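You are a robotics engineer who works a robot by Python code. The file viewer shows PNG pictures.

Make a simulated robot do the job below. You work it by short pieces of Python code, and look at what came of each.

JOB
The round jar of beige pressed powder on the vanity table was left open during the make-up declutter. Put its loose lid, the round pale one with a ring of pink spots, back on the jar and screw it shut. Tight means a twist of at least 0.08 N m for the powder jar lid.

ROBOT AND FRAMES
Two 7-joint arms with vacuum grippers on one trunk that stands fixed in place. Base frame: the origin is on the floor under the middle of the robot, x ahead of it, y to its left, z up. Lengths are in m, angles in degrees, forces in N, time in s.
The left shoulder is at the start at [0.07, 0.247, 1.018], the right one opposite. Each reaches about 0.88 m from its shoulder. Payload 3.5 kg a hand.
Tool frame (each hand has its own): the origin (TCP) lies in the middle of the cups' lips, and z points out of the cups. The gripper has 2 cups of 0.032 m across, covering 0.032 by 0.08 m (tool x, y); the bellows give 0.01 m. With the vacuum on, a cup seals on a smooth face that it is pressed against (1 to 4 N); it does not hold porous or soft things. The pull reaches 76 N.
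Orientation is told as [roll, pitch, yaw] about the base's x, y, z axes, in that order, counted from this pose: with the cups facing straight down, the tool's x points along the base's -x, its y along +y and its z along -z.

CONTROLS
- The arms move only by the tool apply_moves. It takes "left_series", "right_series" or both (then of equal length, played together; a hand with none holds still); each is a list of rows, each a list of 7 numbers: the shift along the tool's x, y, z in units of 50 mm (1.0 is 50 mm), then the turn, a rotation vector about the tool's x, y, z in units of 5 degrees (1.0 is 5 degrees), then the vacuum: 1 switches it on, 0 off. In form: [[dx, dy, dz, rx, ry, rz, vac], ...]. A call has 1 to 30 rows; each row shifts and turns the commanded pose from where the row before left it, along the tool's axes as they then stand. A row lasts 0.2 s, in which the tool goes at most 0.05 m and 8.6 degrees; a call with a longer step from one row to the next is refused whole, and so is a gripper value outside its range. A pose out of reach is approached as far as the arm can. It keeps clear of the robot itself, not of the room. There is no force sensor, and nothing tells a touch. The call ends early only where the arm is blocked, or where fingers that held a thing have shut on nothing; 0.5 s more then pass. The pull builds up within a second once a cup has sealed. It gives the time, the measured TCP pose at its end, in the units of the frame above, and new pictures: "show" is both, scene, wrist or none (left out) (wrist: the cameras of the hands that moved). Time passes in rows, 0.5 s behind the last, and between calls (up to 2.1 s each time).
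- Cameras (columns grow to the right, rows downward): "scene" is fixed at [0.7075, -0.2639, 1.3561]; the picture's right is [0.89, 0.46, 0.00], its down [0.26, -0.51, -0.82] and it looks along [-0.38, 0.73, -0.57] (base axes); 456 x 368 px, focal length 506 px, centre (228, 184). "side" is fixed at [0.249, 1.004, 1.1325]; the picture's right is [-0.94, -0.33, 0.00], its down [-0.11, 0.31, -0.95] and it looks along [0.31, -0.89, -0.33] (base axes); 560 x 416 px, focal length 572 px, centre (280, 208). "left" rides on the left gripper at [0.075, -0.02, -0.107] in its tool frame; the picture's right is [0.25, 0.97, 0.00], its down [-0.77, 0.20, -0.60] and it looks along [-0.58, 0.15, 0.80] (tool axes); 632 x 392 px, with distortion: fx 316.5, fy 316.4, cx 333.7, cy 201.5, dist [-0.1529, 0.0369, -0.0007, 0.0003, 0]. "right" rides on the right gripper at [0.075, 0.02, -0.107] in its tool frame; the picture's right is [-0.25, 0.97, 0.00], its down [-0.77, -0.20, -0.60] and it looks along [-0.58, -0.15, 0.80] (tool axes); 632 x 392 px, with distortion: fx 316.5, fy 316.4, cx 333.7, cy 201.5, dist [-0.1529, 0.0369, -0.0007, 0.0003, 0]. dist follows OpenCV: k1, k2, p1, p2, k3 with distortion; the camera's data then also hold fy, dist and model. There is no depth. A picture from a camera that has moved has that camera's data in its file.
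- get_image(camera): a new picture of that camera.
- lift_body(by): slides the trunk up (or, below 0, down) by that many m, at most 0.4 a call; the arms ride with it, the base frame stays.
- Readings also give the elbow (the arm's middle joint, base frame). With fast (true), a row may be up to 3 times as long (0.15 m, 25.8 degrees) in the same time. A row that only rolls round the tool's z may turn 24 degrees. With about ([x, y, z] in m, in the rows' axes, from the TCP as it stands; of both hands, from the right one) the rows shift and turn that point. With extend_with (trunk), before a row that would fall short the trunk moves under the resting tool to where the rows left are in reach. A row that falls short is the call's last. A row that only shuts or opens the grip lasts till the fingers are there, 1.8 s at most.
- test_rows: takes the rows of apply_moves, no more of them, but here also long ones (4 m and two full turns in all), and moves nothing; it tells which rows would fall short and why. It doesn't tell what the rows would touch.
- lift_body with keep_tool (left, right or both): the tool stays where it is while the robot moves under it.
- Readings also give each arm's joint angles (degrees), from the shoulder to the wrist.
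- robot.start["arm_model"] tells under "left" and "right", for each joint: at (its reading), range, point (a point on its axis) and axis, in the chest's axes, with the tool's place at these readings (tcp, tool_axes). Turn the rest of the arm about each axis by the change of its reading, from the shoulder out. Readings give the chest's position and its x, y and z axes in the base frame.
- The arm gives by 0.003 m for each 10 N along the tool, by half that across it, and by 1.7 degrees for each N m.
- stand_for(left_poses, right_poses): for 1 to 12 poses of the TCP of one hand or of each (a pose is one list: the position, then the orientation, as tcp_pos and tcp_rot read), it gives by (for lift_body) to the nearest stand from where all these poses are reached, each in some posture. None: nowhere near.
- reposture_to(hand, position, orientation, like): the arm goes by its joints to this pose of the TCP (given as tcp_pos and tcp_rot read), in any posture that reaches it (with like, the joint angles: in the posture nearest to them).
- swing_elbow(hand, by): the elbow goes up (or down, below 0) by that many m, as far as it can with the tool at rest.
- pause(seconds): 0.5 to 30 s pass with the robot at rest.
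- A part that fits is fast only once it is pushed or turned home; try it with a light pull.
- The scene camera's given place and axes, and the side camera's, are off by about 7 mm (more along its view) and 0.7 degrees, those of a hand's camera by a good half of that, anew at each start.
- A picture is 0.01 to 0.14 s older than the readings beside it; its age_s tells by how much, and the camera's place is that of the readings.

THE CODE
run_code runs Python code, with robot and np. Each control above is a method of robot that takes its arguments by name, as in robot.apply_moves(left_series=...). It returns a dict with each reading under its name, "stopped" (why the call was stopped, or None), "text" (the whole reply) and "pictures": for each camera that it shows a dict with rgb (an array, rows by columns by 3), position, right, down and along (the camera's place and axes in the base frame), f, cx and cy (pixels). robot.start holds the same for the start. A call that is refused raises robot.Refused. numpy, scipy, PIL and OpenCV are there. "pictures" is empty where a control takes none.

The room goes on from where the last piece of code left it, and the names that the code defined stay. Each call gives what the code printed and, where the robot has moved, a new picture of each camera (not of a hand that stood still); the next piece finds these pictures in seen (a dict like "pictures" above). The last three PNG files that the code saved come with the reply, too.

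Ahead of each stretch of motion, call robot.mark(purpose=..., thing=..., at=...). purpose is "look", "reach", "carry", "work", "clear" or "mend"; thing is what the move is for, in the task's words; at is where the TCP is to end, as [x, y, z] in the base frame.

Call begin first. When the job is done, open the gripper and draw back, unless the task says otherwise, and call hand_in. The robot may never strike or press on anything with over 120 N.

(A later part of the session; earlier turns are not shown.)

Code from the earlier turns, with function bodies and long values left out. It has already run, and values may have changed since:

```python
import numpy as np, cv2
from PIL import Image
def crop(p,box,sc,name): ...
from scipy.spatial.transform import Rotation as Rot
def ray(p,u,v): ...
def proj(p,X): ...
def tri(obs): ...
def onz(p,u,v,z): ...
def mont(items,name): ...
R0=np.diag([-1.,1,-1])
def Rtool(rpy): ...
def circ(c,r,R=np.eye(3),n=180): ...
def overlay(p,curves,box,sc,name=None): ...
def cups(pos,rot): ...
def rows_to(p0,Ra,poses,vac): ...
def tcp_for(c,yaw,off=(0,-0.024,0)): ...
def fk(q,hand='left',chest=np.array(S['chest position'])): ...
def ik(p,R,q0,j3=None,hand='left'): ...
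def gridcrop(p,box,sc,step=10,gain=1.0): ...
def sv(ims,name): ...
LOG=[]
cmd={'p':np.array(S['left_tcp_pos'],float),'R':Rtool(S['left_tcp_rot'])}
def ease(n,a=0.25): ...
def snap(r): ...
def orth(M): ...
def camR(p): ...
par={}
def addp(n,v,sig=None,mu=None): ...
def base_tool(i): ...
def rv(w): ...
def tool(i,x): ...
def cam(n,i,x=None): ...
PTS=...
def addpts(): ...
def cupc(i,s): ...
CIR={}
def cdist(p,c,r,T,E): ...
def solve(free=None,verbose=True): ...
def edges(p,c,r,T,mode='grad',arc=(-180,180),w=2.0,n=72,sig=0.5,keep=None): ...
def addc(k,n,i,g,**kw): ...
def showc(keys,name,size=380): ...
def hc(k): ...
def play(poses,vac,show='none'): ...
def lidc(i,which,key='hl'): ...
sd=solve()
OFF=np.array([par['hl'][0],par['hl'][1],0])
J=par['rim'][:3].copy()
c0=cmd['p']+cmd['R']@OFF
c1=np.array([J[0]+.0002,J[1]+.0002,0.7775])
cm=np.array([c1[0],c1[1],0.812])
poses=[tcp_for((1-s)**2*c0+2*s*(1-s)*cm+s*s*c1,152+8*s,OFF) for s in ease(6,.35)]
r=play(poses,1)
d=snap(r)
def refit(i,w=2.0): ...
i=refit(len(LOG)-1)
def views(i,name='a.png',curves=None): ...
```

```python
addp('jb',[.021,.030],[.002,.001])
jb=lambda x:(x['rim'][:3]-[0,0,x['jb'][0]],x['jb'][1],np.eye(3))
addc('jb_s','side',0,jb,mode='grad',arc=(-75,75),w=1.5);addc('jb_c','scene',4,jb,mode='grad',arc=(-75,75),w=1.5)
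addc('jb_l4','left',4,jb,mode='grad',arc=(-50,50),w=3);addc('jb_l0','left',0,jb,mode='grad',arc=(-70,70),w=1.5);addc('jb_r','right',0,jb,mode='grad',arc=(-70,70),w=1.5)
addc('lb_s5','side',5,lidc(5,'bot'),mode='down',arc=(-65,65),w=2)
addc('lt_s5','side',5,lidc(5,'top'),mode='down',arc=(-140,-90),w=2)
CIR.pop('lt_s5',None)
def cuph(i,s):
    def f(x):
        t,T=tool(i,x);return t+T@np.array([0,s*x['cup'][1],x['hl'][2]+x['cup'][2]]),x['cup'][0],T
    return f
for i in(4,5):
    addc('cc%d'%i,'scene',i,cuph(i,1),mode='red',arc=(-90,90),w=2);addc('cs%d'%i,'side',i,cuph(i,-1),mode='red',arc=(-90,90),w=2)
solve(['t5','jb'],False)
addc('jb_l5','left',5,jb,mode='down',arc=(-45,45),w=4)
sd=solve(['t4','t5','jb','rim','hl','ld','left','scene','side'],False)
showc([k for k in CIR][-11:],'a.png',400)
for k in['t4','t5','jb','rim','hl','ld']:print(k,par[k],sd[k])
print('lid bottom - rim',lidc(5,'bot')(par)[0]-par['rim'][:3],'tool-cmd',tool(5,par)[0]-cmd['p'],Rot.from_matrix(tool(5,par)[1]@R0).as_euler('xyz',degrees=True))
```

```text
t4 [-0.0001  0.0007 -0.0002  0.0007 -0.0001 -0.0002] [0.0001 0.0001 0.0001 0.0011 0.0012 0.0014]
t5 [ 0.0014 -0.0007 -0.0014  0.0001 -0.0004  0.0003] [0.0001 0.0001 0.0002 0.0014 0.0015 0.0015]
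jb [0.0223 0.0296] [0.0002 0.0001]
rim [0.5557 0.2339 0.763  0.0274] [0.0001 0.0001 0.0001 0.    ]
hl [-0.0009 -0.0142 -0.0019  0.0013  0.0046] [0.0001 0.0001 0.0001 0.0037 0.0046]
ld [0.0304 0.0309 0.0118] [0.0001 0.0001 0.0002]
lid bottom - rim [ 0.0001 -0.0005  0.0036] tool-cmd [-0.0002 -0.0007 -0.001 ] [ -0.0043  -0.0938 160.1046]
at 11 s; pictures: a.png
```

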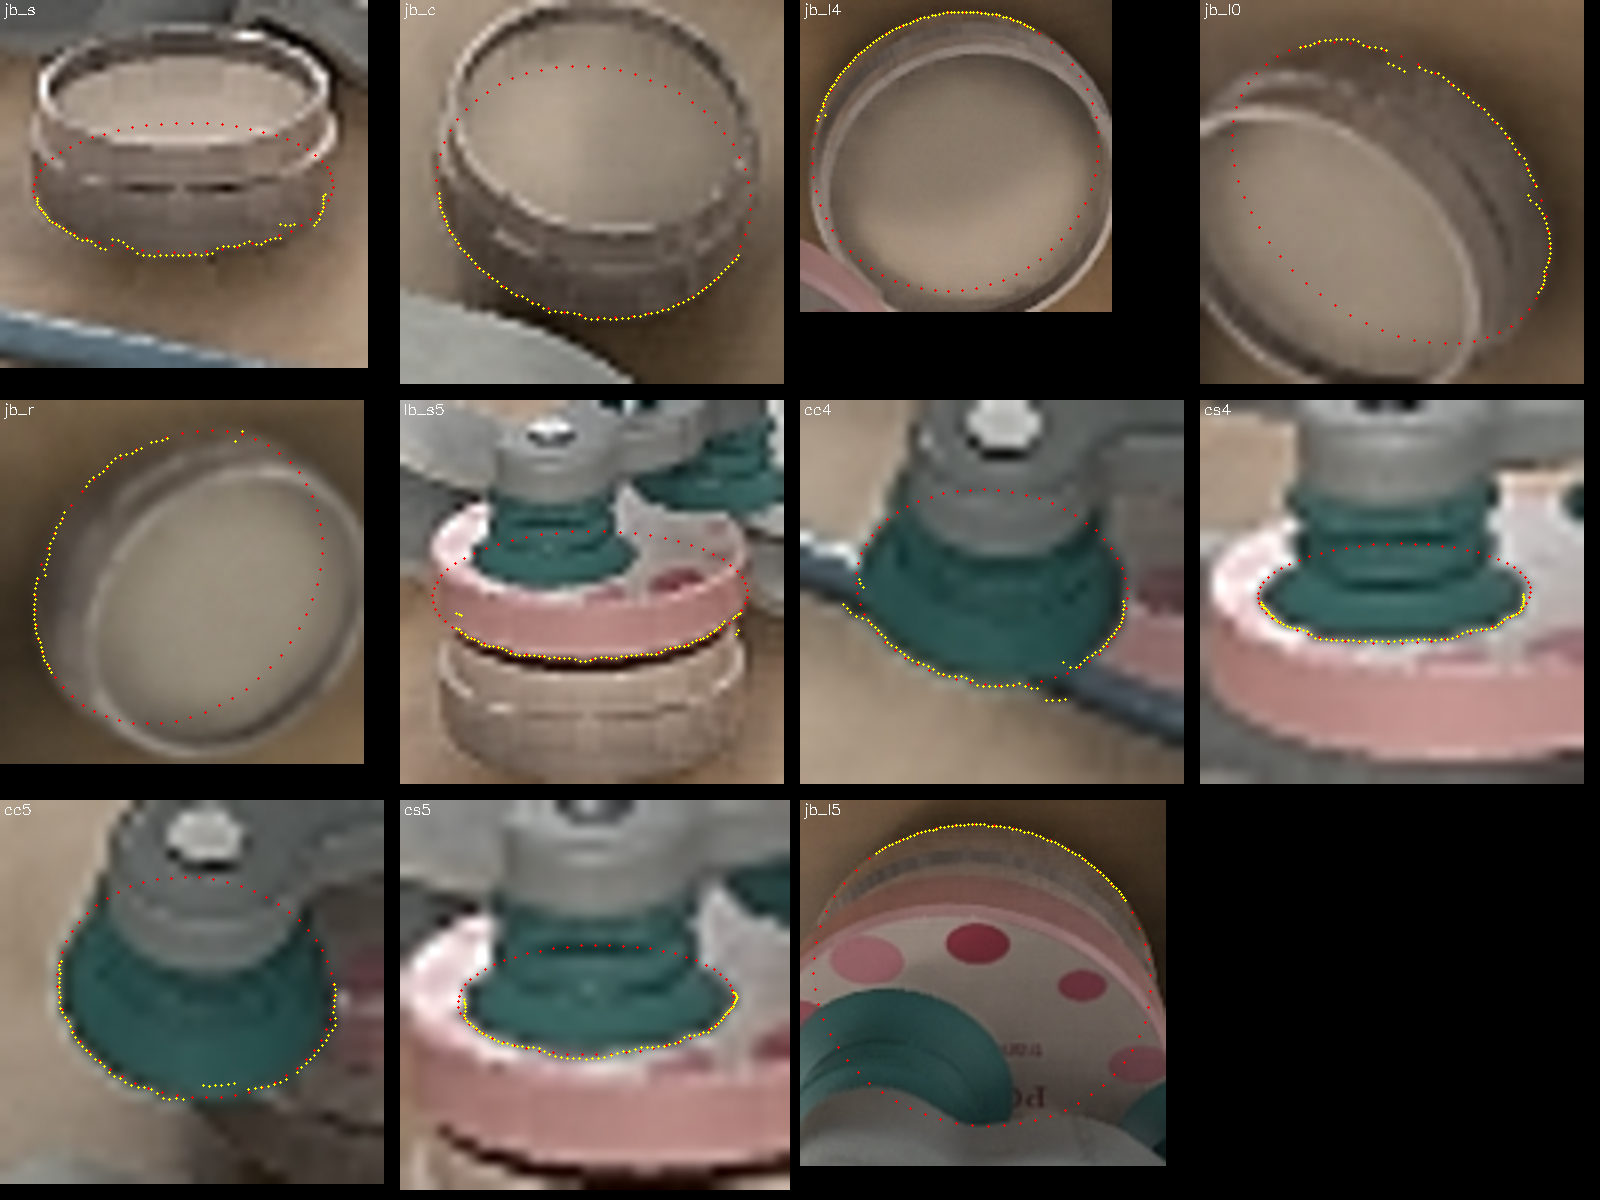

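```python
c0=cmd['p']+cmd['R']@OFF;CJ=c0[:2]+[-0.0001,0.0005]
poses=[tcp_for([*CJ,z],160,OFF) for z in(0.7755,0.7725,0.7695,0.767,0.765)]
r=play(poses,1);d=snap(r);i=refit(len(LOG)-1)
views(i,curves=[])
def track(i,verbose=True):
    # lid's height and place from the side camera, bar shift in the hand camera
    a=LOG[3]['pics']['left']['rgb'];b=LOG[i]['pics']['left']['rgb'];out=[]
    for im in(a,b):
        f=im.astype(float);red=(f[...,0]-f[...,1])/(f.sum(2)+10);o=[]
        for (u,v,h) in((303,136,17),(338,150,14)):
            w=red[v-h+4:v+h,u-h:u+h];m=w>(np.percentile(w,97)+np.percentile(w,30))/2
            n,lab,st,ce=cv2.connectedComponentsWithStats(m.astype(np.uint8));j=1+np.argmax(st[1:,4]);o.append(ce[j]+[u-h+.5,v-h+4.5])
        out.append(np.array(o))
    print('spots',out[1].ravel(),'shift',(out[1]-out[0]).ravel())
track(i)
```

```text
time: 12.1
left_tcp_pos: [0.5507, 0.2213, 0.7658]
left_tcp_rot: [-0.1, 0.0, 159.9]
left_joint angles: [131.2, -1.5, 3.1, 101.5, 1.6, -29.7, 162.4]
left_elbow: [0.3583, 0.238, 1.2299]
left joints allow a turn about the tool's z of: [150.0, -20.0]
trunk travel left (down, up): [-0.514, 0.326]
chest position: [-0.0001, 0.0007, 1.0193]
stopped None commanded [0.5519 0.2209 0.765 ] [  0.   0. 160.]
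snap 6 [0.5507 0.2213 0.7658] [ -0.1   0.  159.9] None
spots [303.2915 135.0924 338.2236 149.1504] shift [ 0.1137 -0.3839 -0.0327 -0.2992]
at 12 s; pictures: scene, left, side, a.png
```

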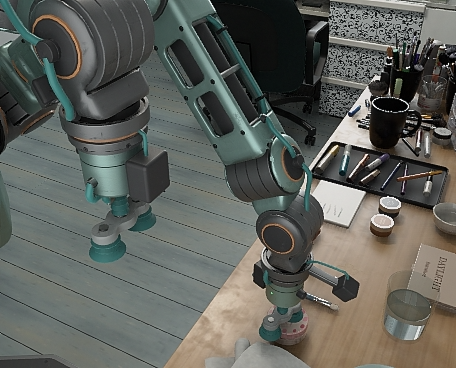

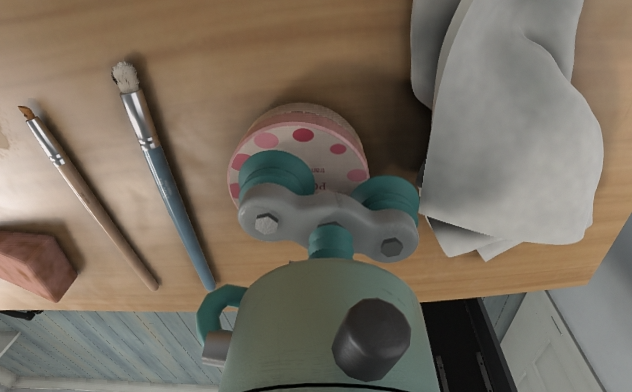

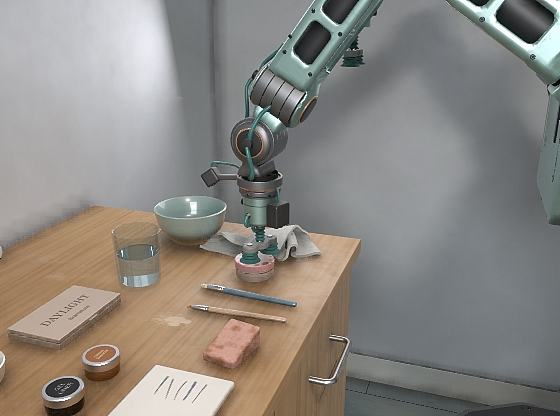

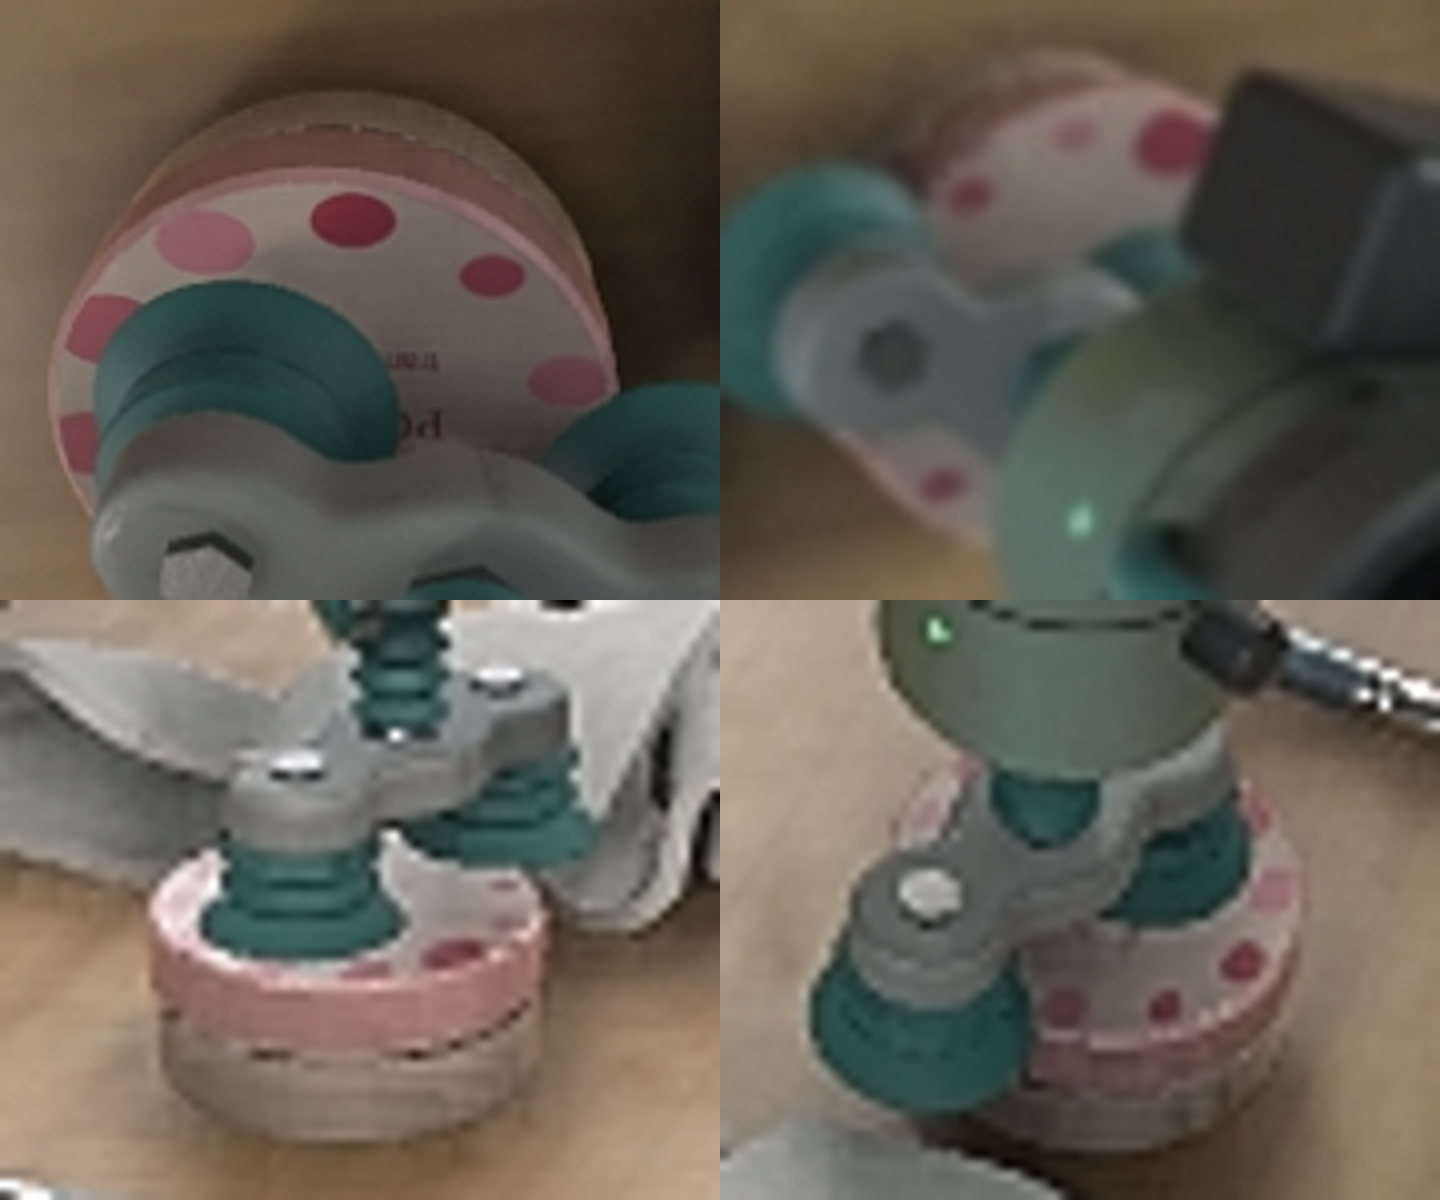

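```python
def fitpose(i,show=True,cupsc=1,cups=-1):
    ks=[]
    for rep in range(2):
        w=2 if rep==0 else 1.2
        addc('cc%d'%i,'scene',i,cuph(i,cupsc),mode='red',arc=(-80,80),w=w);addc('cs%d'%i,'side',i,cuph(i,cups),mode='red',arc=(-80,80),w=w)
        ks=['cc%d'%i,'cs%d'%i]
        if rep: addc('jb_l%d'%i,'left',i,jb,mode='grad',arc=(-40,40),w=3);ks.append('jb_l%d'%i)
        solve(['t%d'%i],False)
    print('lid bottom - rim',lidc(i,'bot')(par)[0]-par['rim'][:3],'tool',tool(i,par)[0],'tool-cmd',tool(i,par)[0]-cmd['p'])
    if show: showc([k for k in ks if k in CIR],'b.png',400)
fitpose(6)
for end in(-160,-175,-185):
    ys=np.linspace(160,end,24)[1:]
    poses=[tcp_for([*CJ,0.761],y,OFF) for y in ys]
    print(end,robot.test_rows(left_series=rows_to(cmd['p'],cmd['R'],poses,1))['text'])
sv([gridcrop(LOG[k]['pics']['side'],(230,245,280,290),10) for k in(4,5,6)],'a.png')
sv([gridcrop(LOG[k]['pics']['left'],(235,88,370,150),6,gain=2) for k in(5,6)],'c.png')
```

```text
lid bottom - rim [ 0.0001 -0.     -0.007 ] tool [0.5516 0.2202 0.766 ] tool-cmd [-0.0003 -0.0006  0.001 ]
-160 every row is in reach
-175 every row is in reach
-185 every row is in reach
at 12 s; pictures: scene, side, b.png, a.png, c.png
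```

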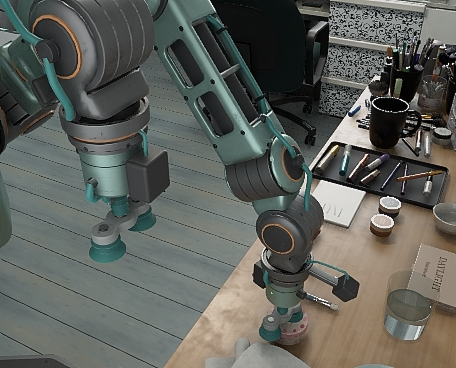

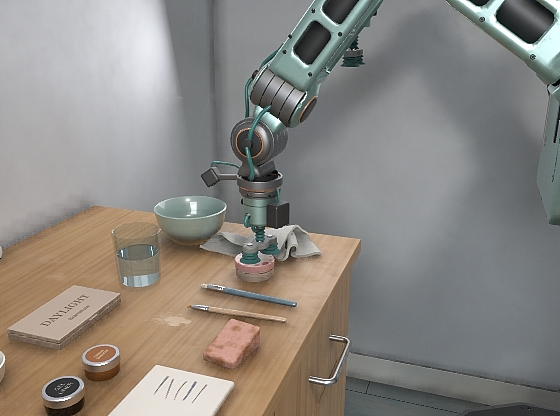

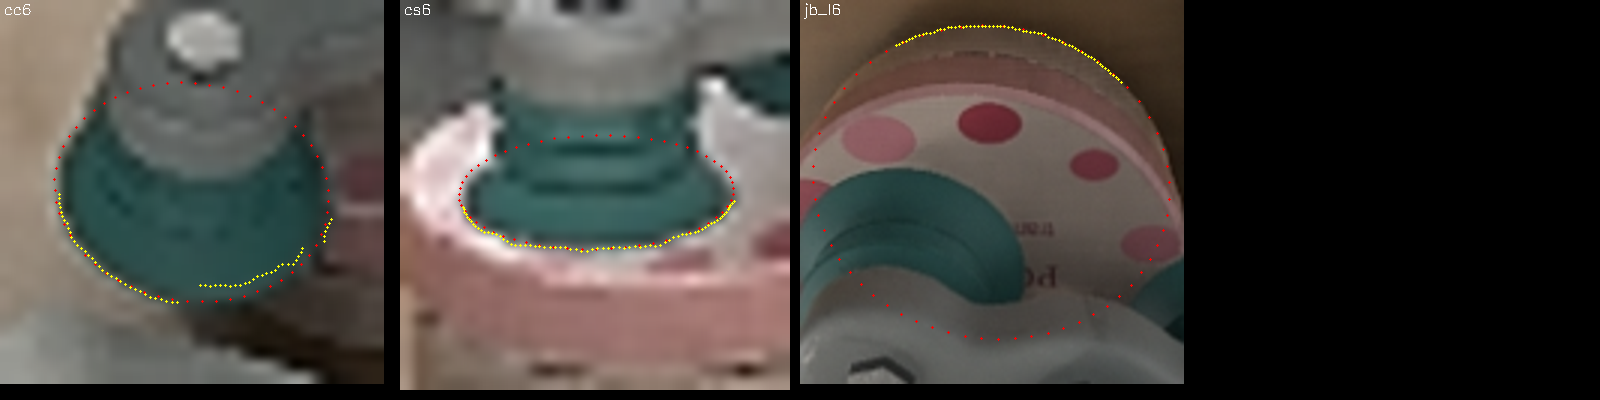

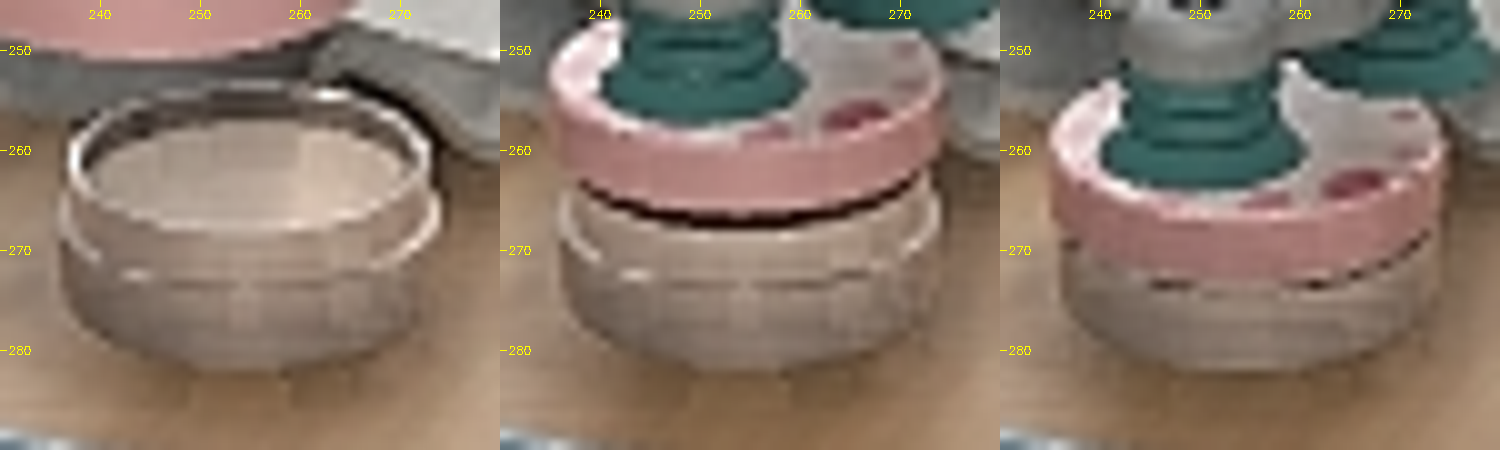

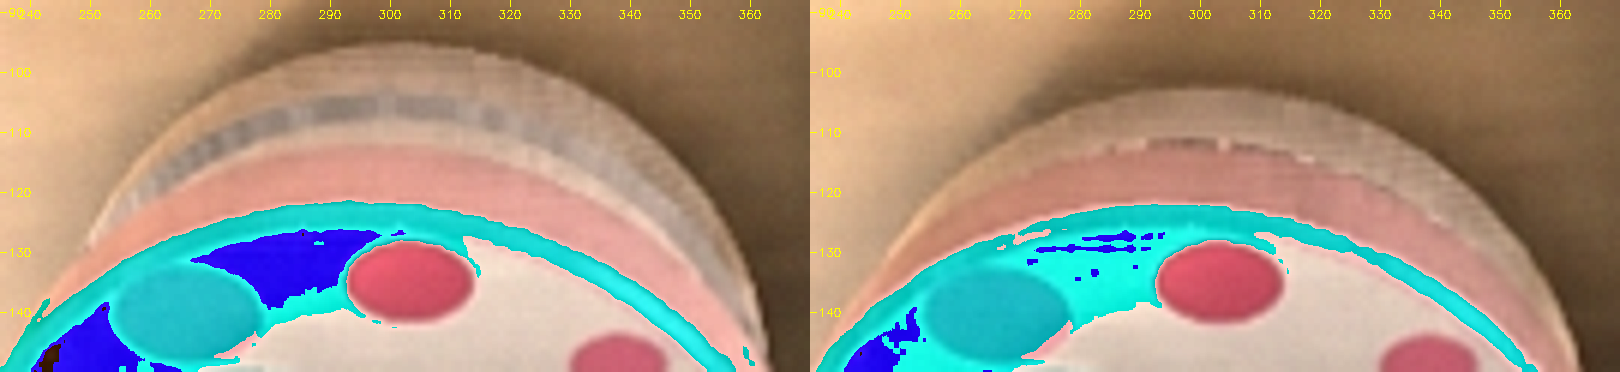

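```python
def turn(steps,vac=1):
    # steps: (down in m, clockwise degrees) about the lid's axis
    rows=[[0,0,dz/0.05,0,0,a/5,vac] for dz,a in steps]
    c=cmd['p']+cmd['R']@OFF;R=cmd['R']@rv([0,0,np.radians(sum(a for _,a in steps))]);c=c-[0,0,sum(z for z,_ in steps)]
    robot.mark(purpose='work',thing='powder jar lid',at=[float(x) for x in c-R@OFF])
    r=robot.apply_moves(left_series=rows,about=[float(x) for x in OFF])
    cmd['p'],cmd['R']=c-R@OFF,R
    print('\n'.join(l for l in r['text'].split('\n') if not l.startswith(('right','chest a'))));print('stopped',r['stopped'],'commanded',cmd['p'],Rot.from_matrix(cmd['R']@R0).as_euler('xyz',degrees=True))
    return r
r=turn([(.001,4),(.001,8),(.001,8)]+[(0,12)]*18+[(0,4)])
d=snap(r);i=refit(len(LOG)-1);views(i,curves=[]);track(i)
print(Rot.from_matrix(tool(i,par)[1]@R0).as_euler('xyz',degrees=True),tool(i,par)[0])
```

```text
Traceback (most recent call last):
  File "code20", line 11, in <module>
    r=turn([(.001,4),(.001,8),(.001,8)]+[(0,12)]*18+[(0,4)])
  File "code20", line 7, in turn
    r=robot.apply_moves(left_series=rows,about=[float(x) for x in OFF])
Refused: row 4 steps farther than a row can; nothing moved
at 12 s; pictures: scene, side
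```

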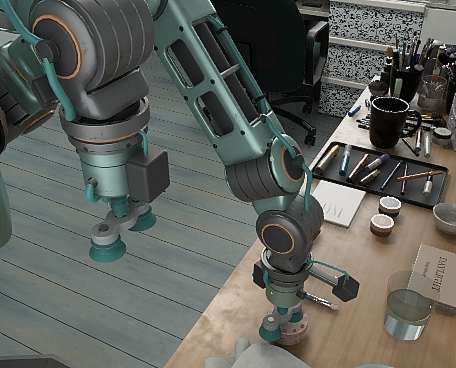

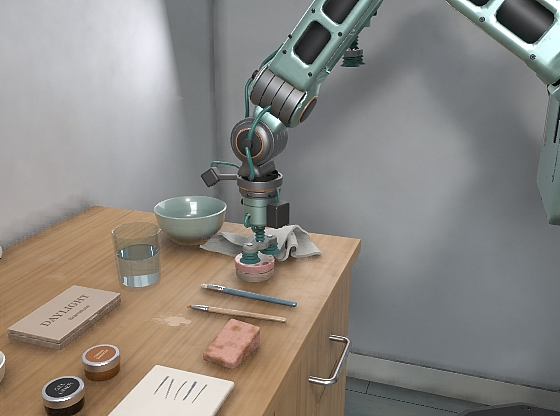

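```python
r=turn([(.001,5),(.001,8.5),(.001,8.5)]+[(0,8.5)]*25+[(0,5.5)])
d=snap(r);i=refit(len(LOG)-1);views(i,curves=[]);track(i)
print(Rot.from_matrix(tool(i,par)[1]@R0).as_euler('xyz',degrees=True),tool(i,par)[0])
```

```text
time: 18.3
left_tcp_pos: [0.5697, 0.238, 0.7639]
left_tcp_rot: [-1.1, -0.7, -80.2]
left_joint angles: [127.0, -11.7, -16.0, 95.6, -24.4, -31.6, -67.6]
left_elbow: [0.366, 0.1838, 1.2049]
left joints allow a turn about the tool's z of: [70.0, -280.0]
trunk travel left (down, up): [-0.514, 0.326]
chest position: [-0.0003, -0.0004, 1.0181]
stopped None commanded [0.5697 0.2381 0.762 ] [  0.   0. -80.]
snap 7 [0.5697 0.238  0.7639] [ -1.1  -0.7 -80.2] None
spots [302.9858 137.4009 338.3279 151.5246] shift [-0.1919  1.9246  0.0716  2.075 ]
[ -1.0881  -0.667  -80.1368] [0.5694 0.2382 0.7639]
at 18 s; pictures: scene, left, side, a.png
```

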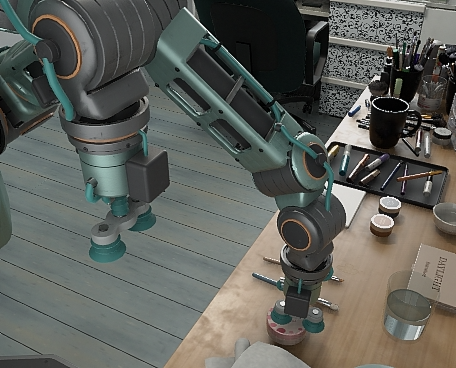

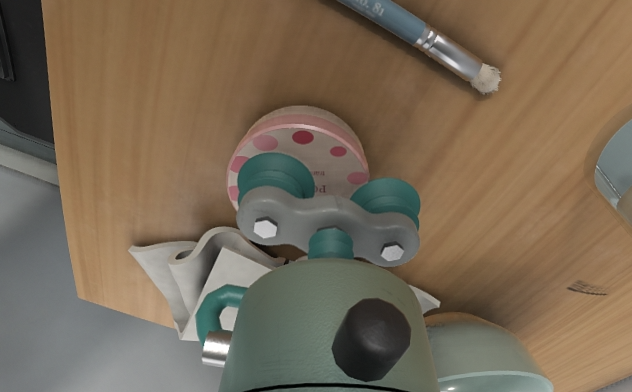

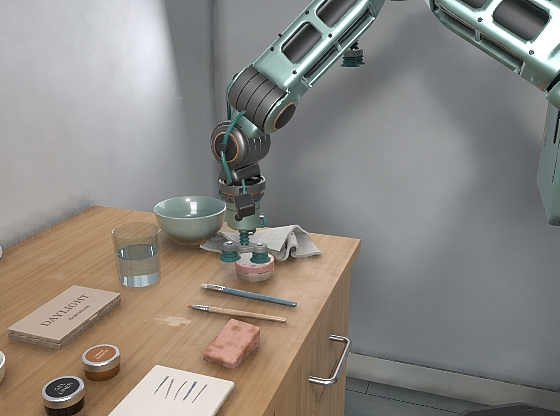

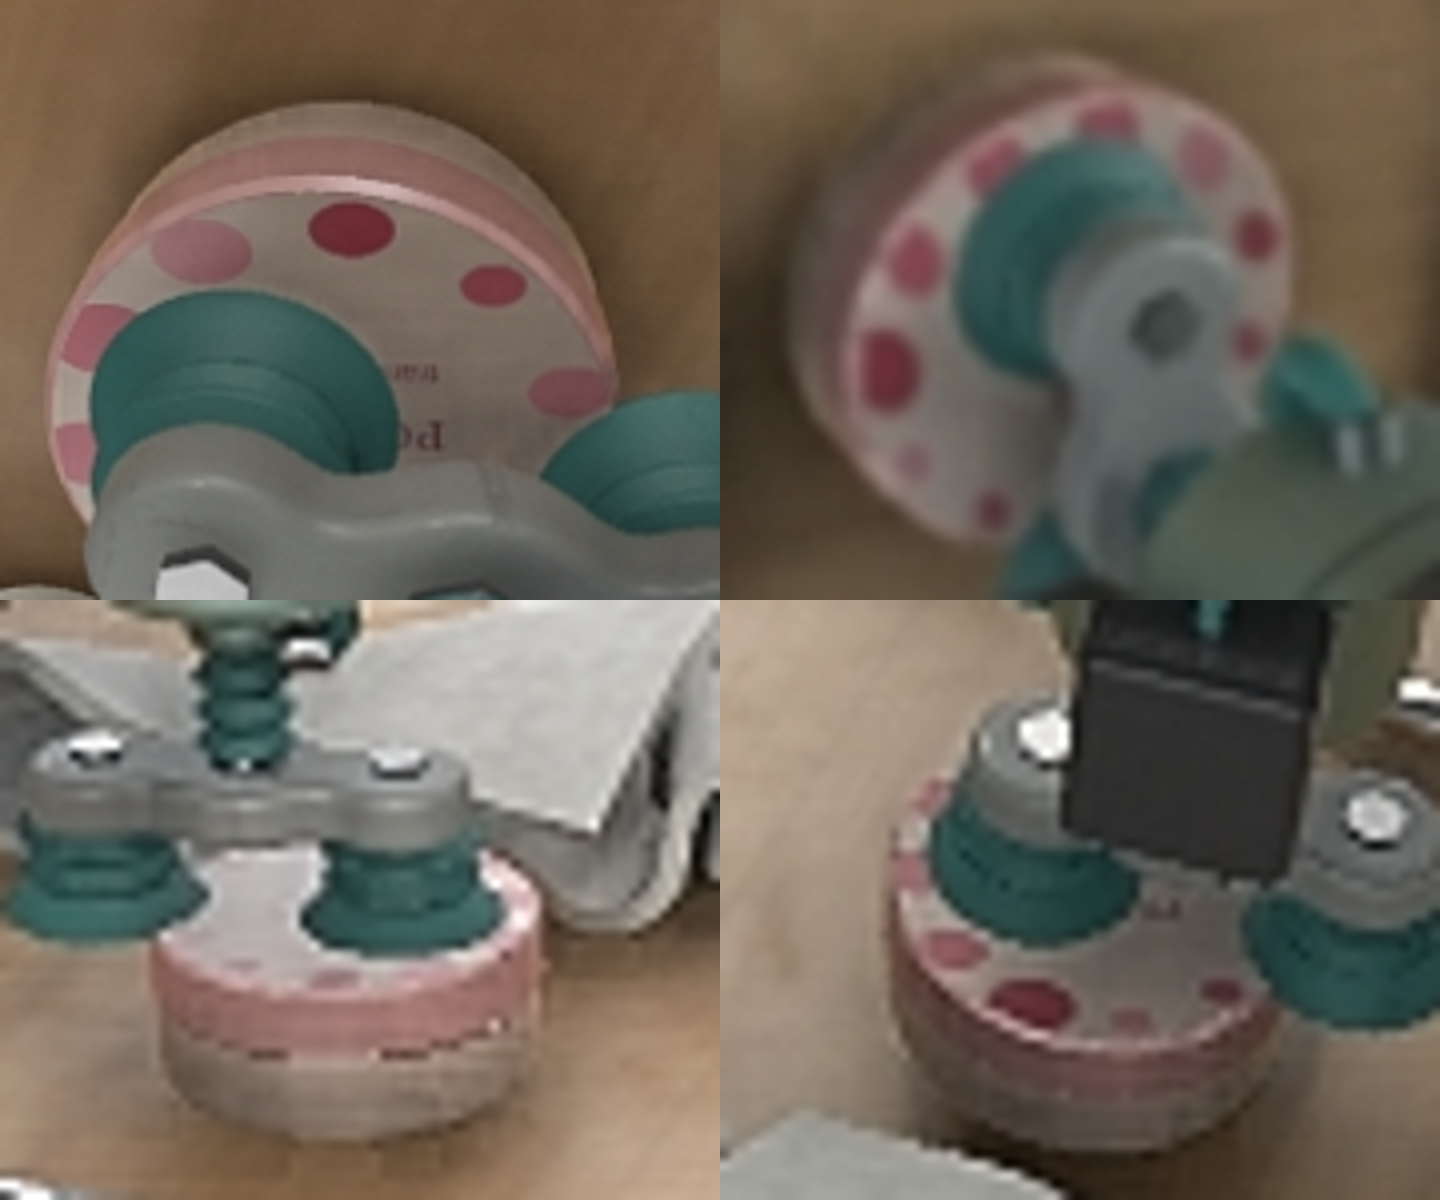

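```python
def unwrap(p,zs,r=.0303,half=80,n=640):
    d=p['position']-J;a0=np.arctan2(d[1],d[0]);t=a0+np.radians(np.linspace(-half,half,n))
    X=np.stack([J[0]+r*np.cos(t)[None]+0*zs[:,None],J[1]+r*np.sin(t)[None]+0*zs[:,None],zs[:,None]+0*t[None]],-1)
    U=(proj(p,X.reshape(-1,3))-.5).reshape(len(zs),n,2).astype(np.float32)
    return cv2.remap(p['rgb'],U[...,0],U[...,1],cv2.INTER_CUBIC)
def cmpj(ids,name='a.png'):
    rows=[]
    for n,box in(('side',(230,250,280,290)),('scene',(262,312,312,352)),('right',(472,60,522,115))):
        rows.append(np.hstack([gridcrop(LOG[k]['pics'][n],box,32//len(ids),gain=1.4) for k in ids]))
    Image.fromarray(np.vstack(rows)).save(name)
cmpj([5,6,7])
def shiftof(a,b,box):
    A=cv2.cvtColor(a,cv2.COLOR_RGB2LAB)[box[1]:box[3],box[0]:box[2],1].astype(np.float32);B=cv2.cvtColor(b,cv2.COLOR_RGB2LAB)[box[1]:box[3],box[0]:box[2],1].astype(np.float32)
    W=np.eye(2,3,dtype=np.float32);cc,W=cv2.findTransformECC(A,B,W,cv2.MOTION_TRANSLATION,(3,200,1e-6),None,3);return np.r_[W[:,2],cc].round(2)
def track2(i):
    a=LOG[5]['pics']['left']['rgb'];b=LOG[i]['pics']['left']['rgb']
    print(i,'spotA',shiftof(a,b,(286,127,320,153)),'spotB',shiftof(a,b,(322,141,350,166)),'cup+',shiftof(a,b,(378,165,428,205)))
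for k in(2,3,4,6,7):track2(k)
for k in(6,7):
    f=LOG[k]['pics']['side']['rgb'].astype(float)[262:286,250:258].mean(1);print(k,(f[:,0]-f[:,1]).round(),f[:,1].round())
```

```text
2 spotA [0.43 0.73 0.95] spotB [0.01 0.66 0.99] cup+ [-0.4  -0.1   0.83]
Traceback (most recent call last):
  File "code22", line 19, in <module>
    for k in(2,3,4,6,7):track2(k)
                        ~~~~~~^^^
  File "code22", line 18, in track2
    print(i,'spotA',shiftof(a,b,(286,127,320,153)),'spotB',shiftof(a,b,(322,141,350,166)),'cup+',shiftof(a,b,(378,165,428,205)))
                                                           ~~~~~~~^^^^^^^^^^^^^^^^^^^^^^^
  File "code22", line 15, in shiftof
    W=np.eye(2,3,dtype=np.float32);cc,W=cv2.findTransformECC(A,B,W,cv2.MOTION_TRANSLATION,(3,200,1e-6),None,3);return np.r_[W[:,2],cc].round(2)
                                        ~~~~~~~~~~~~~~~~~~~~^^^^^^^^^^^^^^^^^^^^^^^^^^^^^^^^^^^^^^^^^^^^^^^^^^
cv2.error: OpenCV(4.12.0) /io/opencv/modules/video/src/ecc.cpp:574: error: (-7:Iterations do not converge) NaN encountered. in function 'findTransformECC'
at 18 s; pictures: a.png
```

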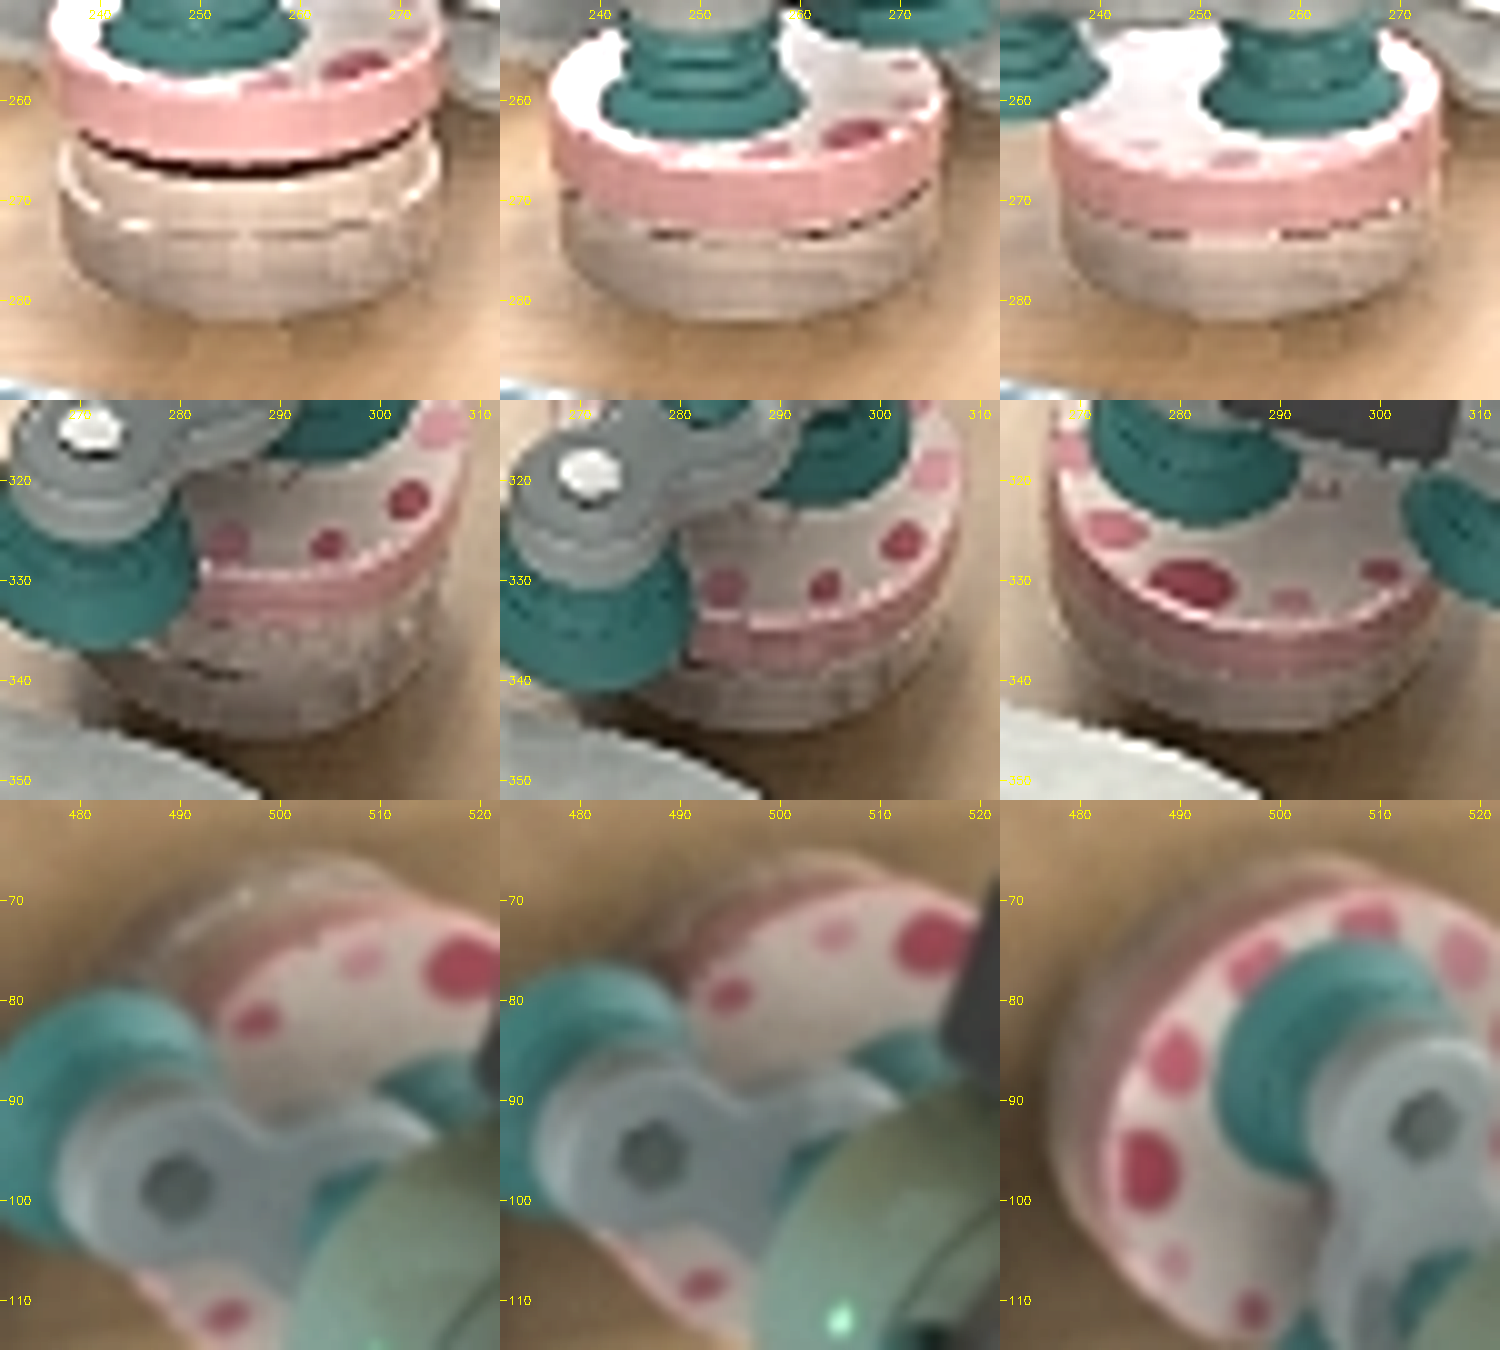

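```python
def pose_t(z,yaw,tilt,xy=None):
    R=Rot.from_euler('xy',tilt,degrees=True).as_matrix()@Rtool([0,0,yaw]);return np.array([*(CJ if xy is None else xy),z])-R@OFF,R
zt=Rtool(LOG[7]['rot'])[:,2];print('tool z',zt, 'base tilt',np.degrees([zt[1],-zt[0]]))
TL=-np.degrees([zt[1],-zt[0]])*0.8
poses=[pose_t(0.762-0.006*s,-80-20*s,TL*s) for s in(.25,.6,.87,1)]
robot.mark(purpose='work',thing='powder jar lid',at=[float(x) for x in poses[-1][0]])
r=play(poses,1);d=snap(r);i=refit(len(LOG)-1);views(i,curves=[]);track(i)
print(Rot.from_matrix(tool(i,par)[1]@R0).as_euler('xyz',degrees=True),tool(i,par)[0])
```

```text
tool z [-0.0168 -0.0153 -0.9997] base tilt [-0.8769  0.9648]
time: 19.8
left_tcp_pos: [0.5688, 0.2324, 0.7603]
left_tcp_rot: [-0.2, 0.0, -100.2]
left_joint angles: [127.0, -12.5, -15.0, 96.1, -22.7, -30.6, -87.5]
left_elbow: [0.3692, 0.1777, 1.2047]
left joints allow a turn about the tool's z of: [60.0, -300.0]
trunk travel left (down, up): [-0.514, 0.326]
chest position: [-0.0004, -0.0, 1.0186]
stopped None commanded [0.57   0.2332 0.7562] [  0.6383   0.8248 -99.9907]
snap 8 [0.5688 0.2324 0.7603] [  -0.2    0.  -100.2] None
spots [302.6598 138.5046 338.375  152.7656] shift [-0.5179  3.0283  0.1187  3.316 ]
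[  -0.1543    0.0414 -100.0924] [0.5692 0.2326 0.7613]
at 20 s; pictures: scene, left, side, a.png
```

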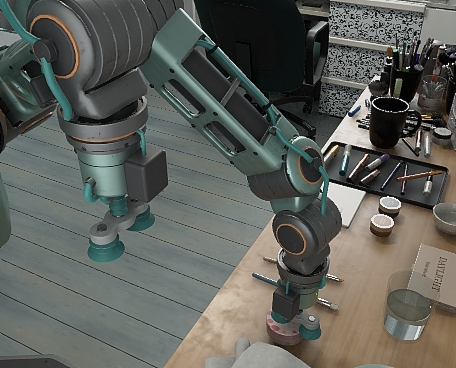

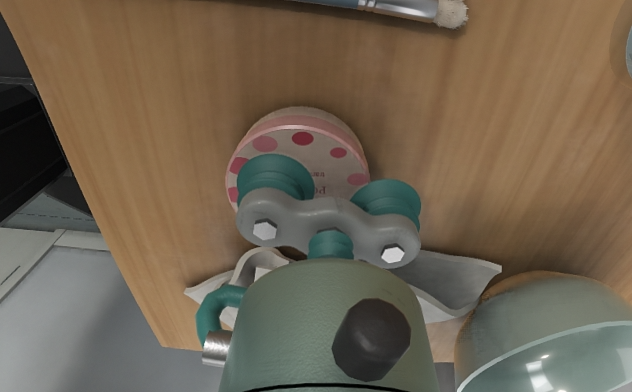

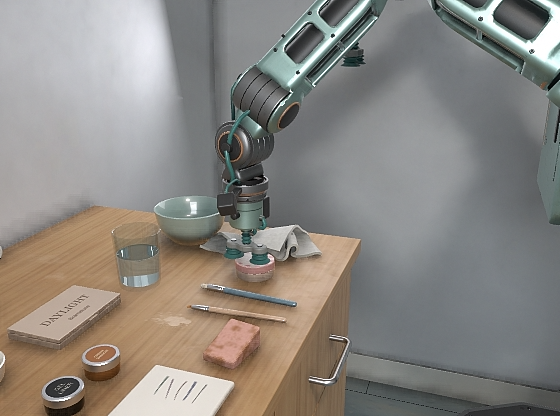

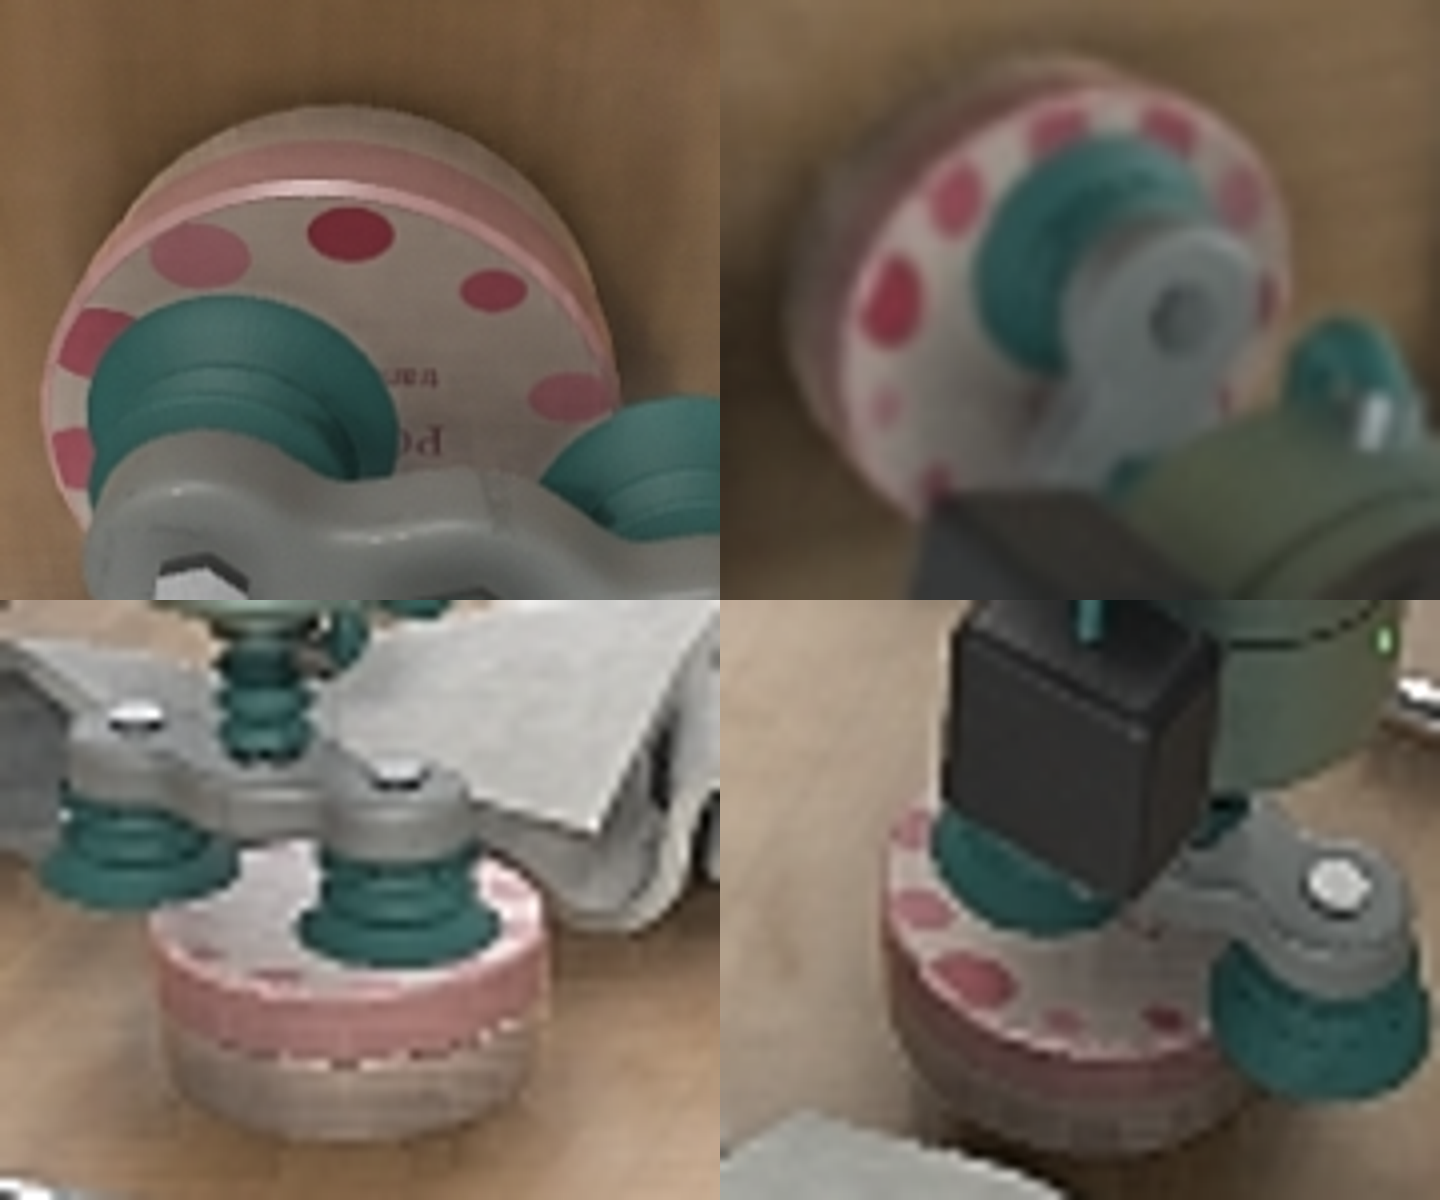

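```python
ys=-100-np.cumsum([5]+[8.5]*8+[5])
poses=[pose_t(0.756-0.001*min(1,(k+1)/3),y,TL) for k,y in enumerate(ys)]
t=robot.test_rows(left_series=rows_to(cmd['p'],cmd['R'],poses,1));print(t['text'])
if 'every row' in t['text']:
    robot.mark(purpose='work',thing='powder jar lid',at=[float(x) for x in poses[-1][0]])
    r=play(poses,1,show='wrist');d=snap(r);i=refit(len(LOG)-1);views(i,curves=[]);track(i)
    print(Rot.from_matrix(tool(i,par)[1]@R0).as_euler('xyz',degrees=True),tool(i,par)[0])
```

```text
every row is in reach
time: 22.5
left_tcp_pos: [0.5586, 0.2195, 0.7591]
left_tcp_rot: [-0.4, 0.4, -177.9]
left_joint angles: [127.4, -17.4, -17.9, 99.1, -27.4, -27.1, -161.9]
left_elbow: [0.3616, 0.1481, 1.2022]
left joints allow a turn about the tool's z of: [10.0, -360.0]
trunk travel left (down, up): [-0.514, 0.326]
chest position: [0.0009, -0.0007, 1.0187]
stopped None commanded [0.5574 0.2204 0.7548] [  -0.6741    0.7958 -178.    ]
snap 9 [0.5586 0.2195 0.7591] [  -0.4    0.4 -177.9] None
spots [302.3349 140.7477 338.4389 155.2405] shift [-0.8429  5.2714  0.1826  5.7909]
[  -0.3948    0.4452 -177.9254] [0.558  0.2196 0.759 ]
at 22 s; pictures: scene, left, side, a.png
```

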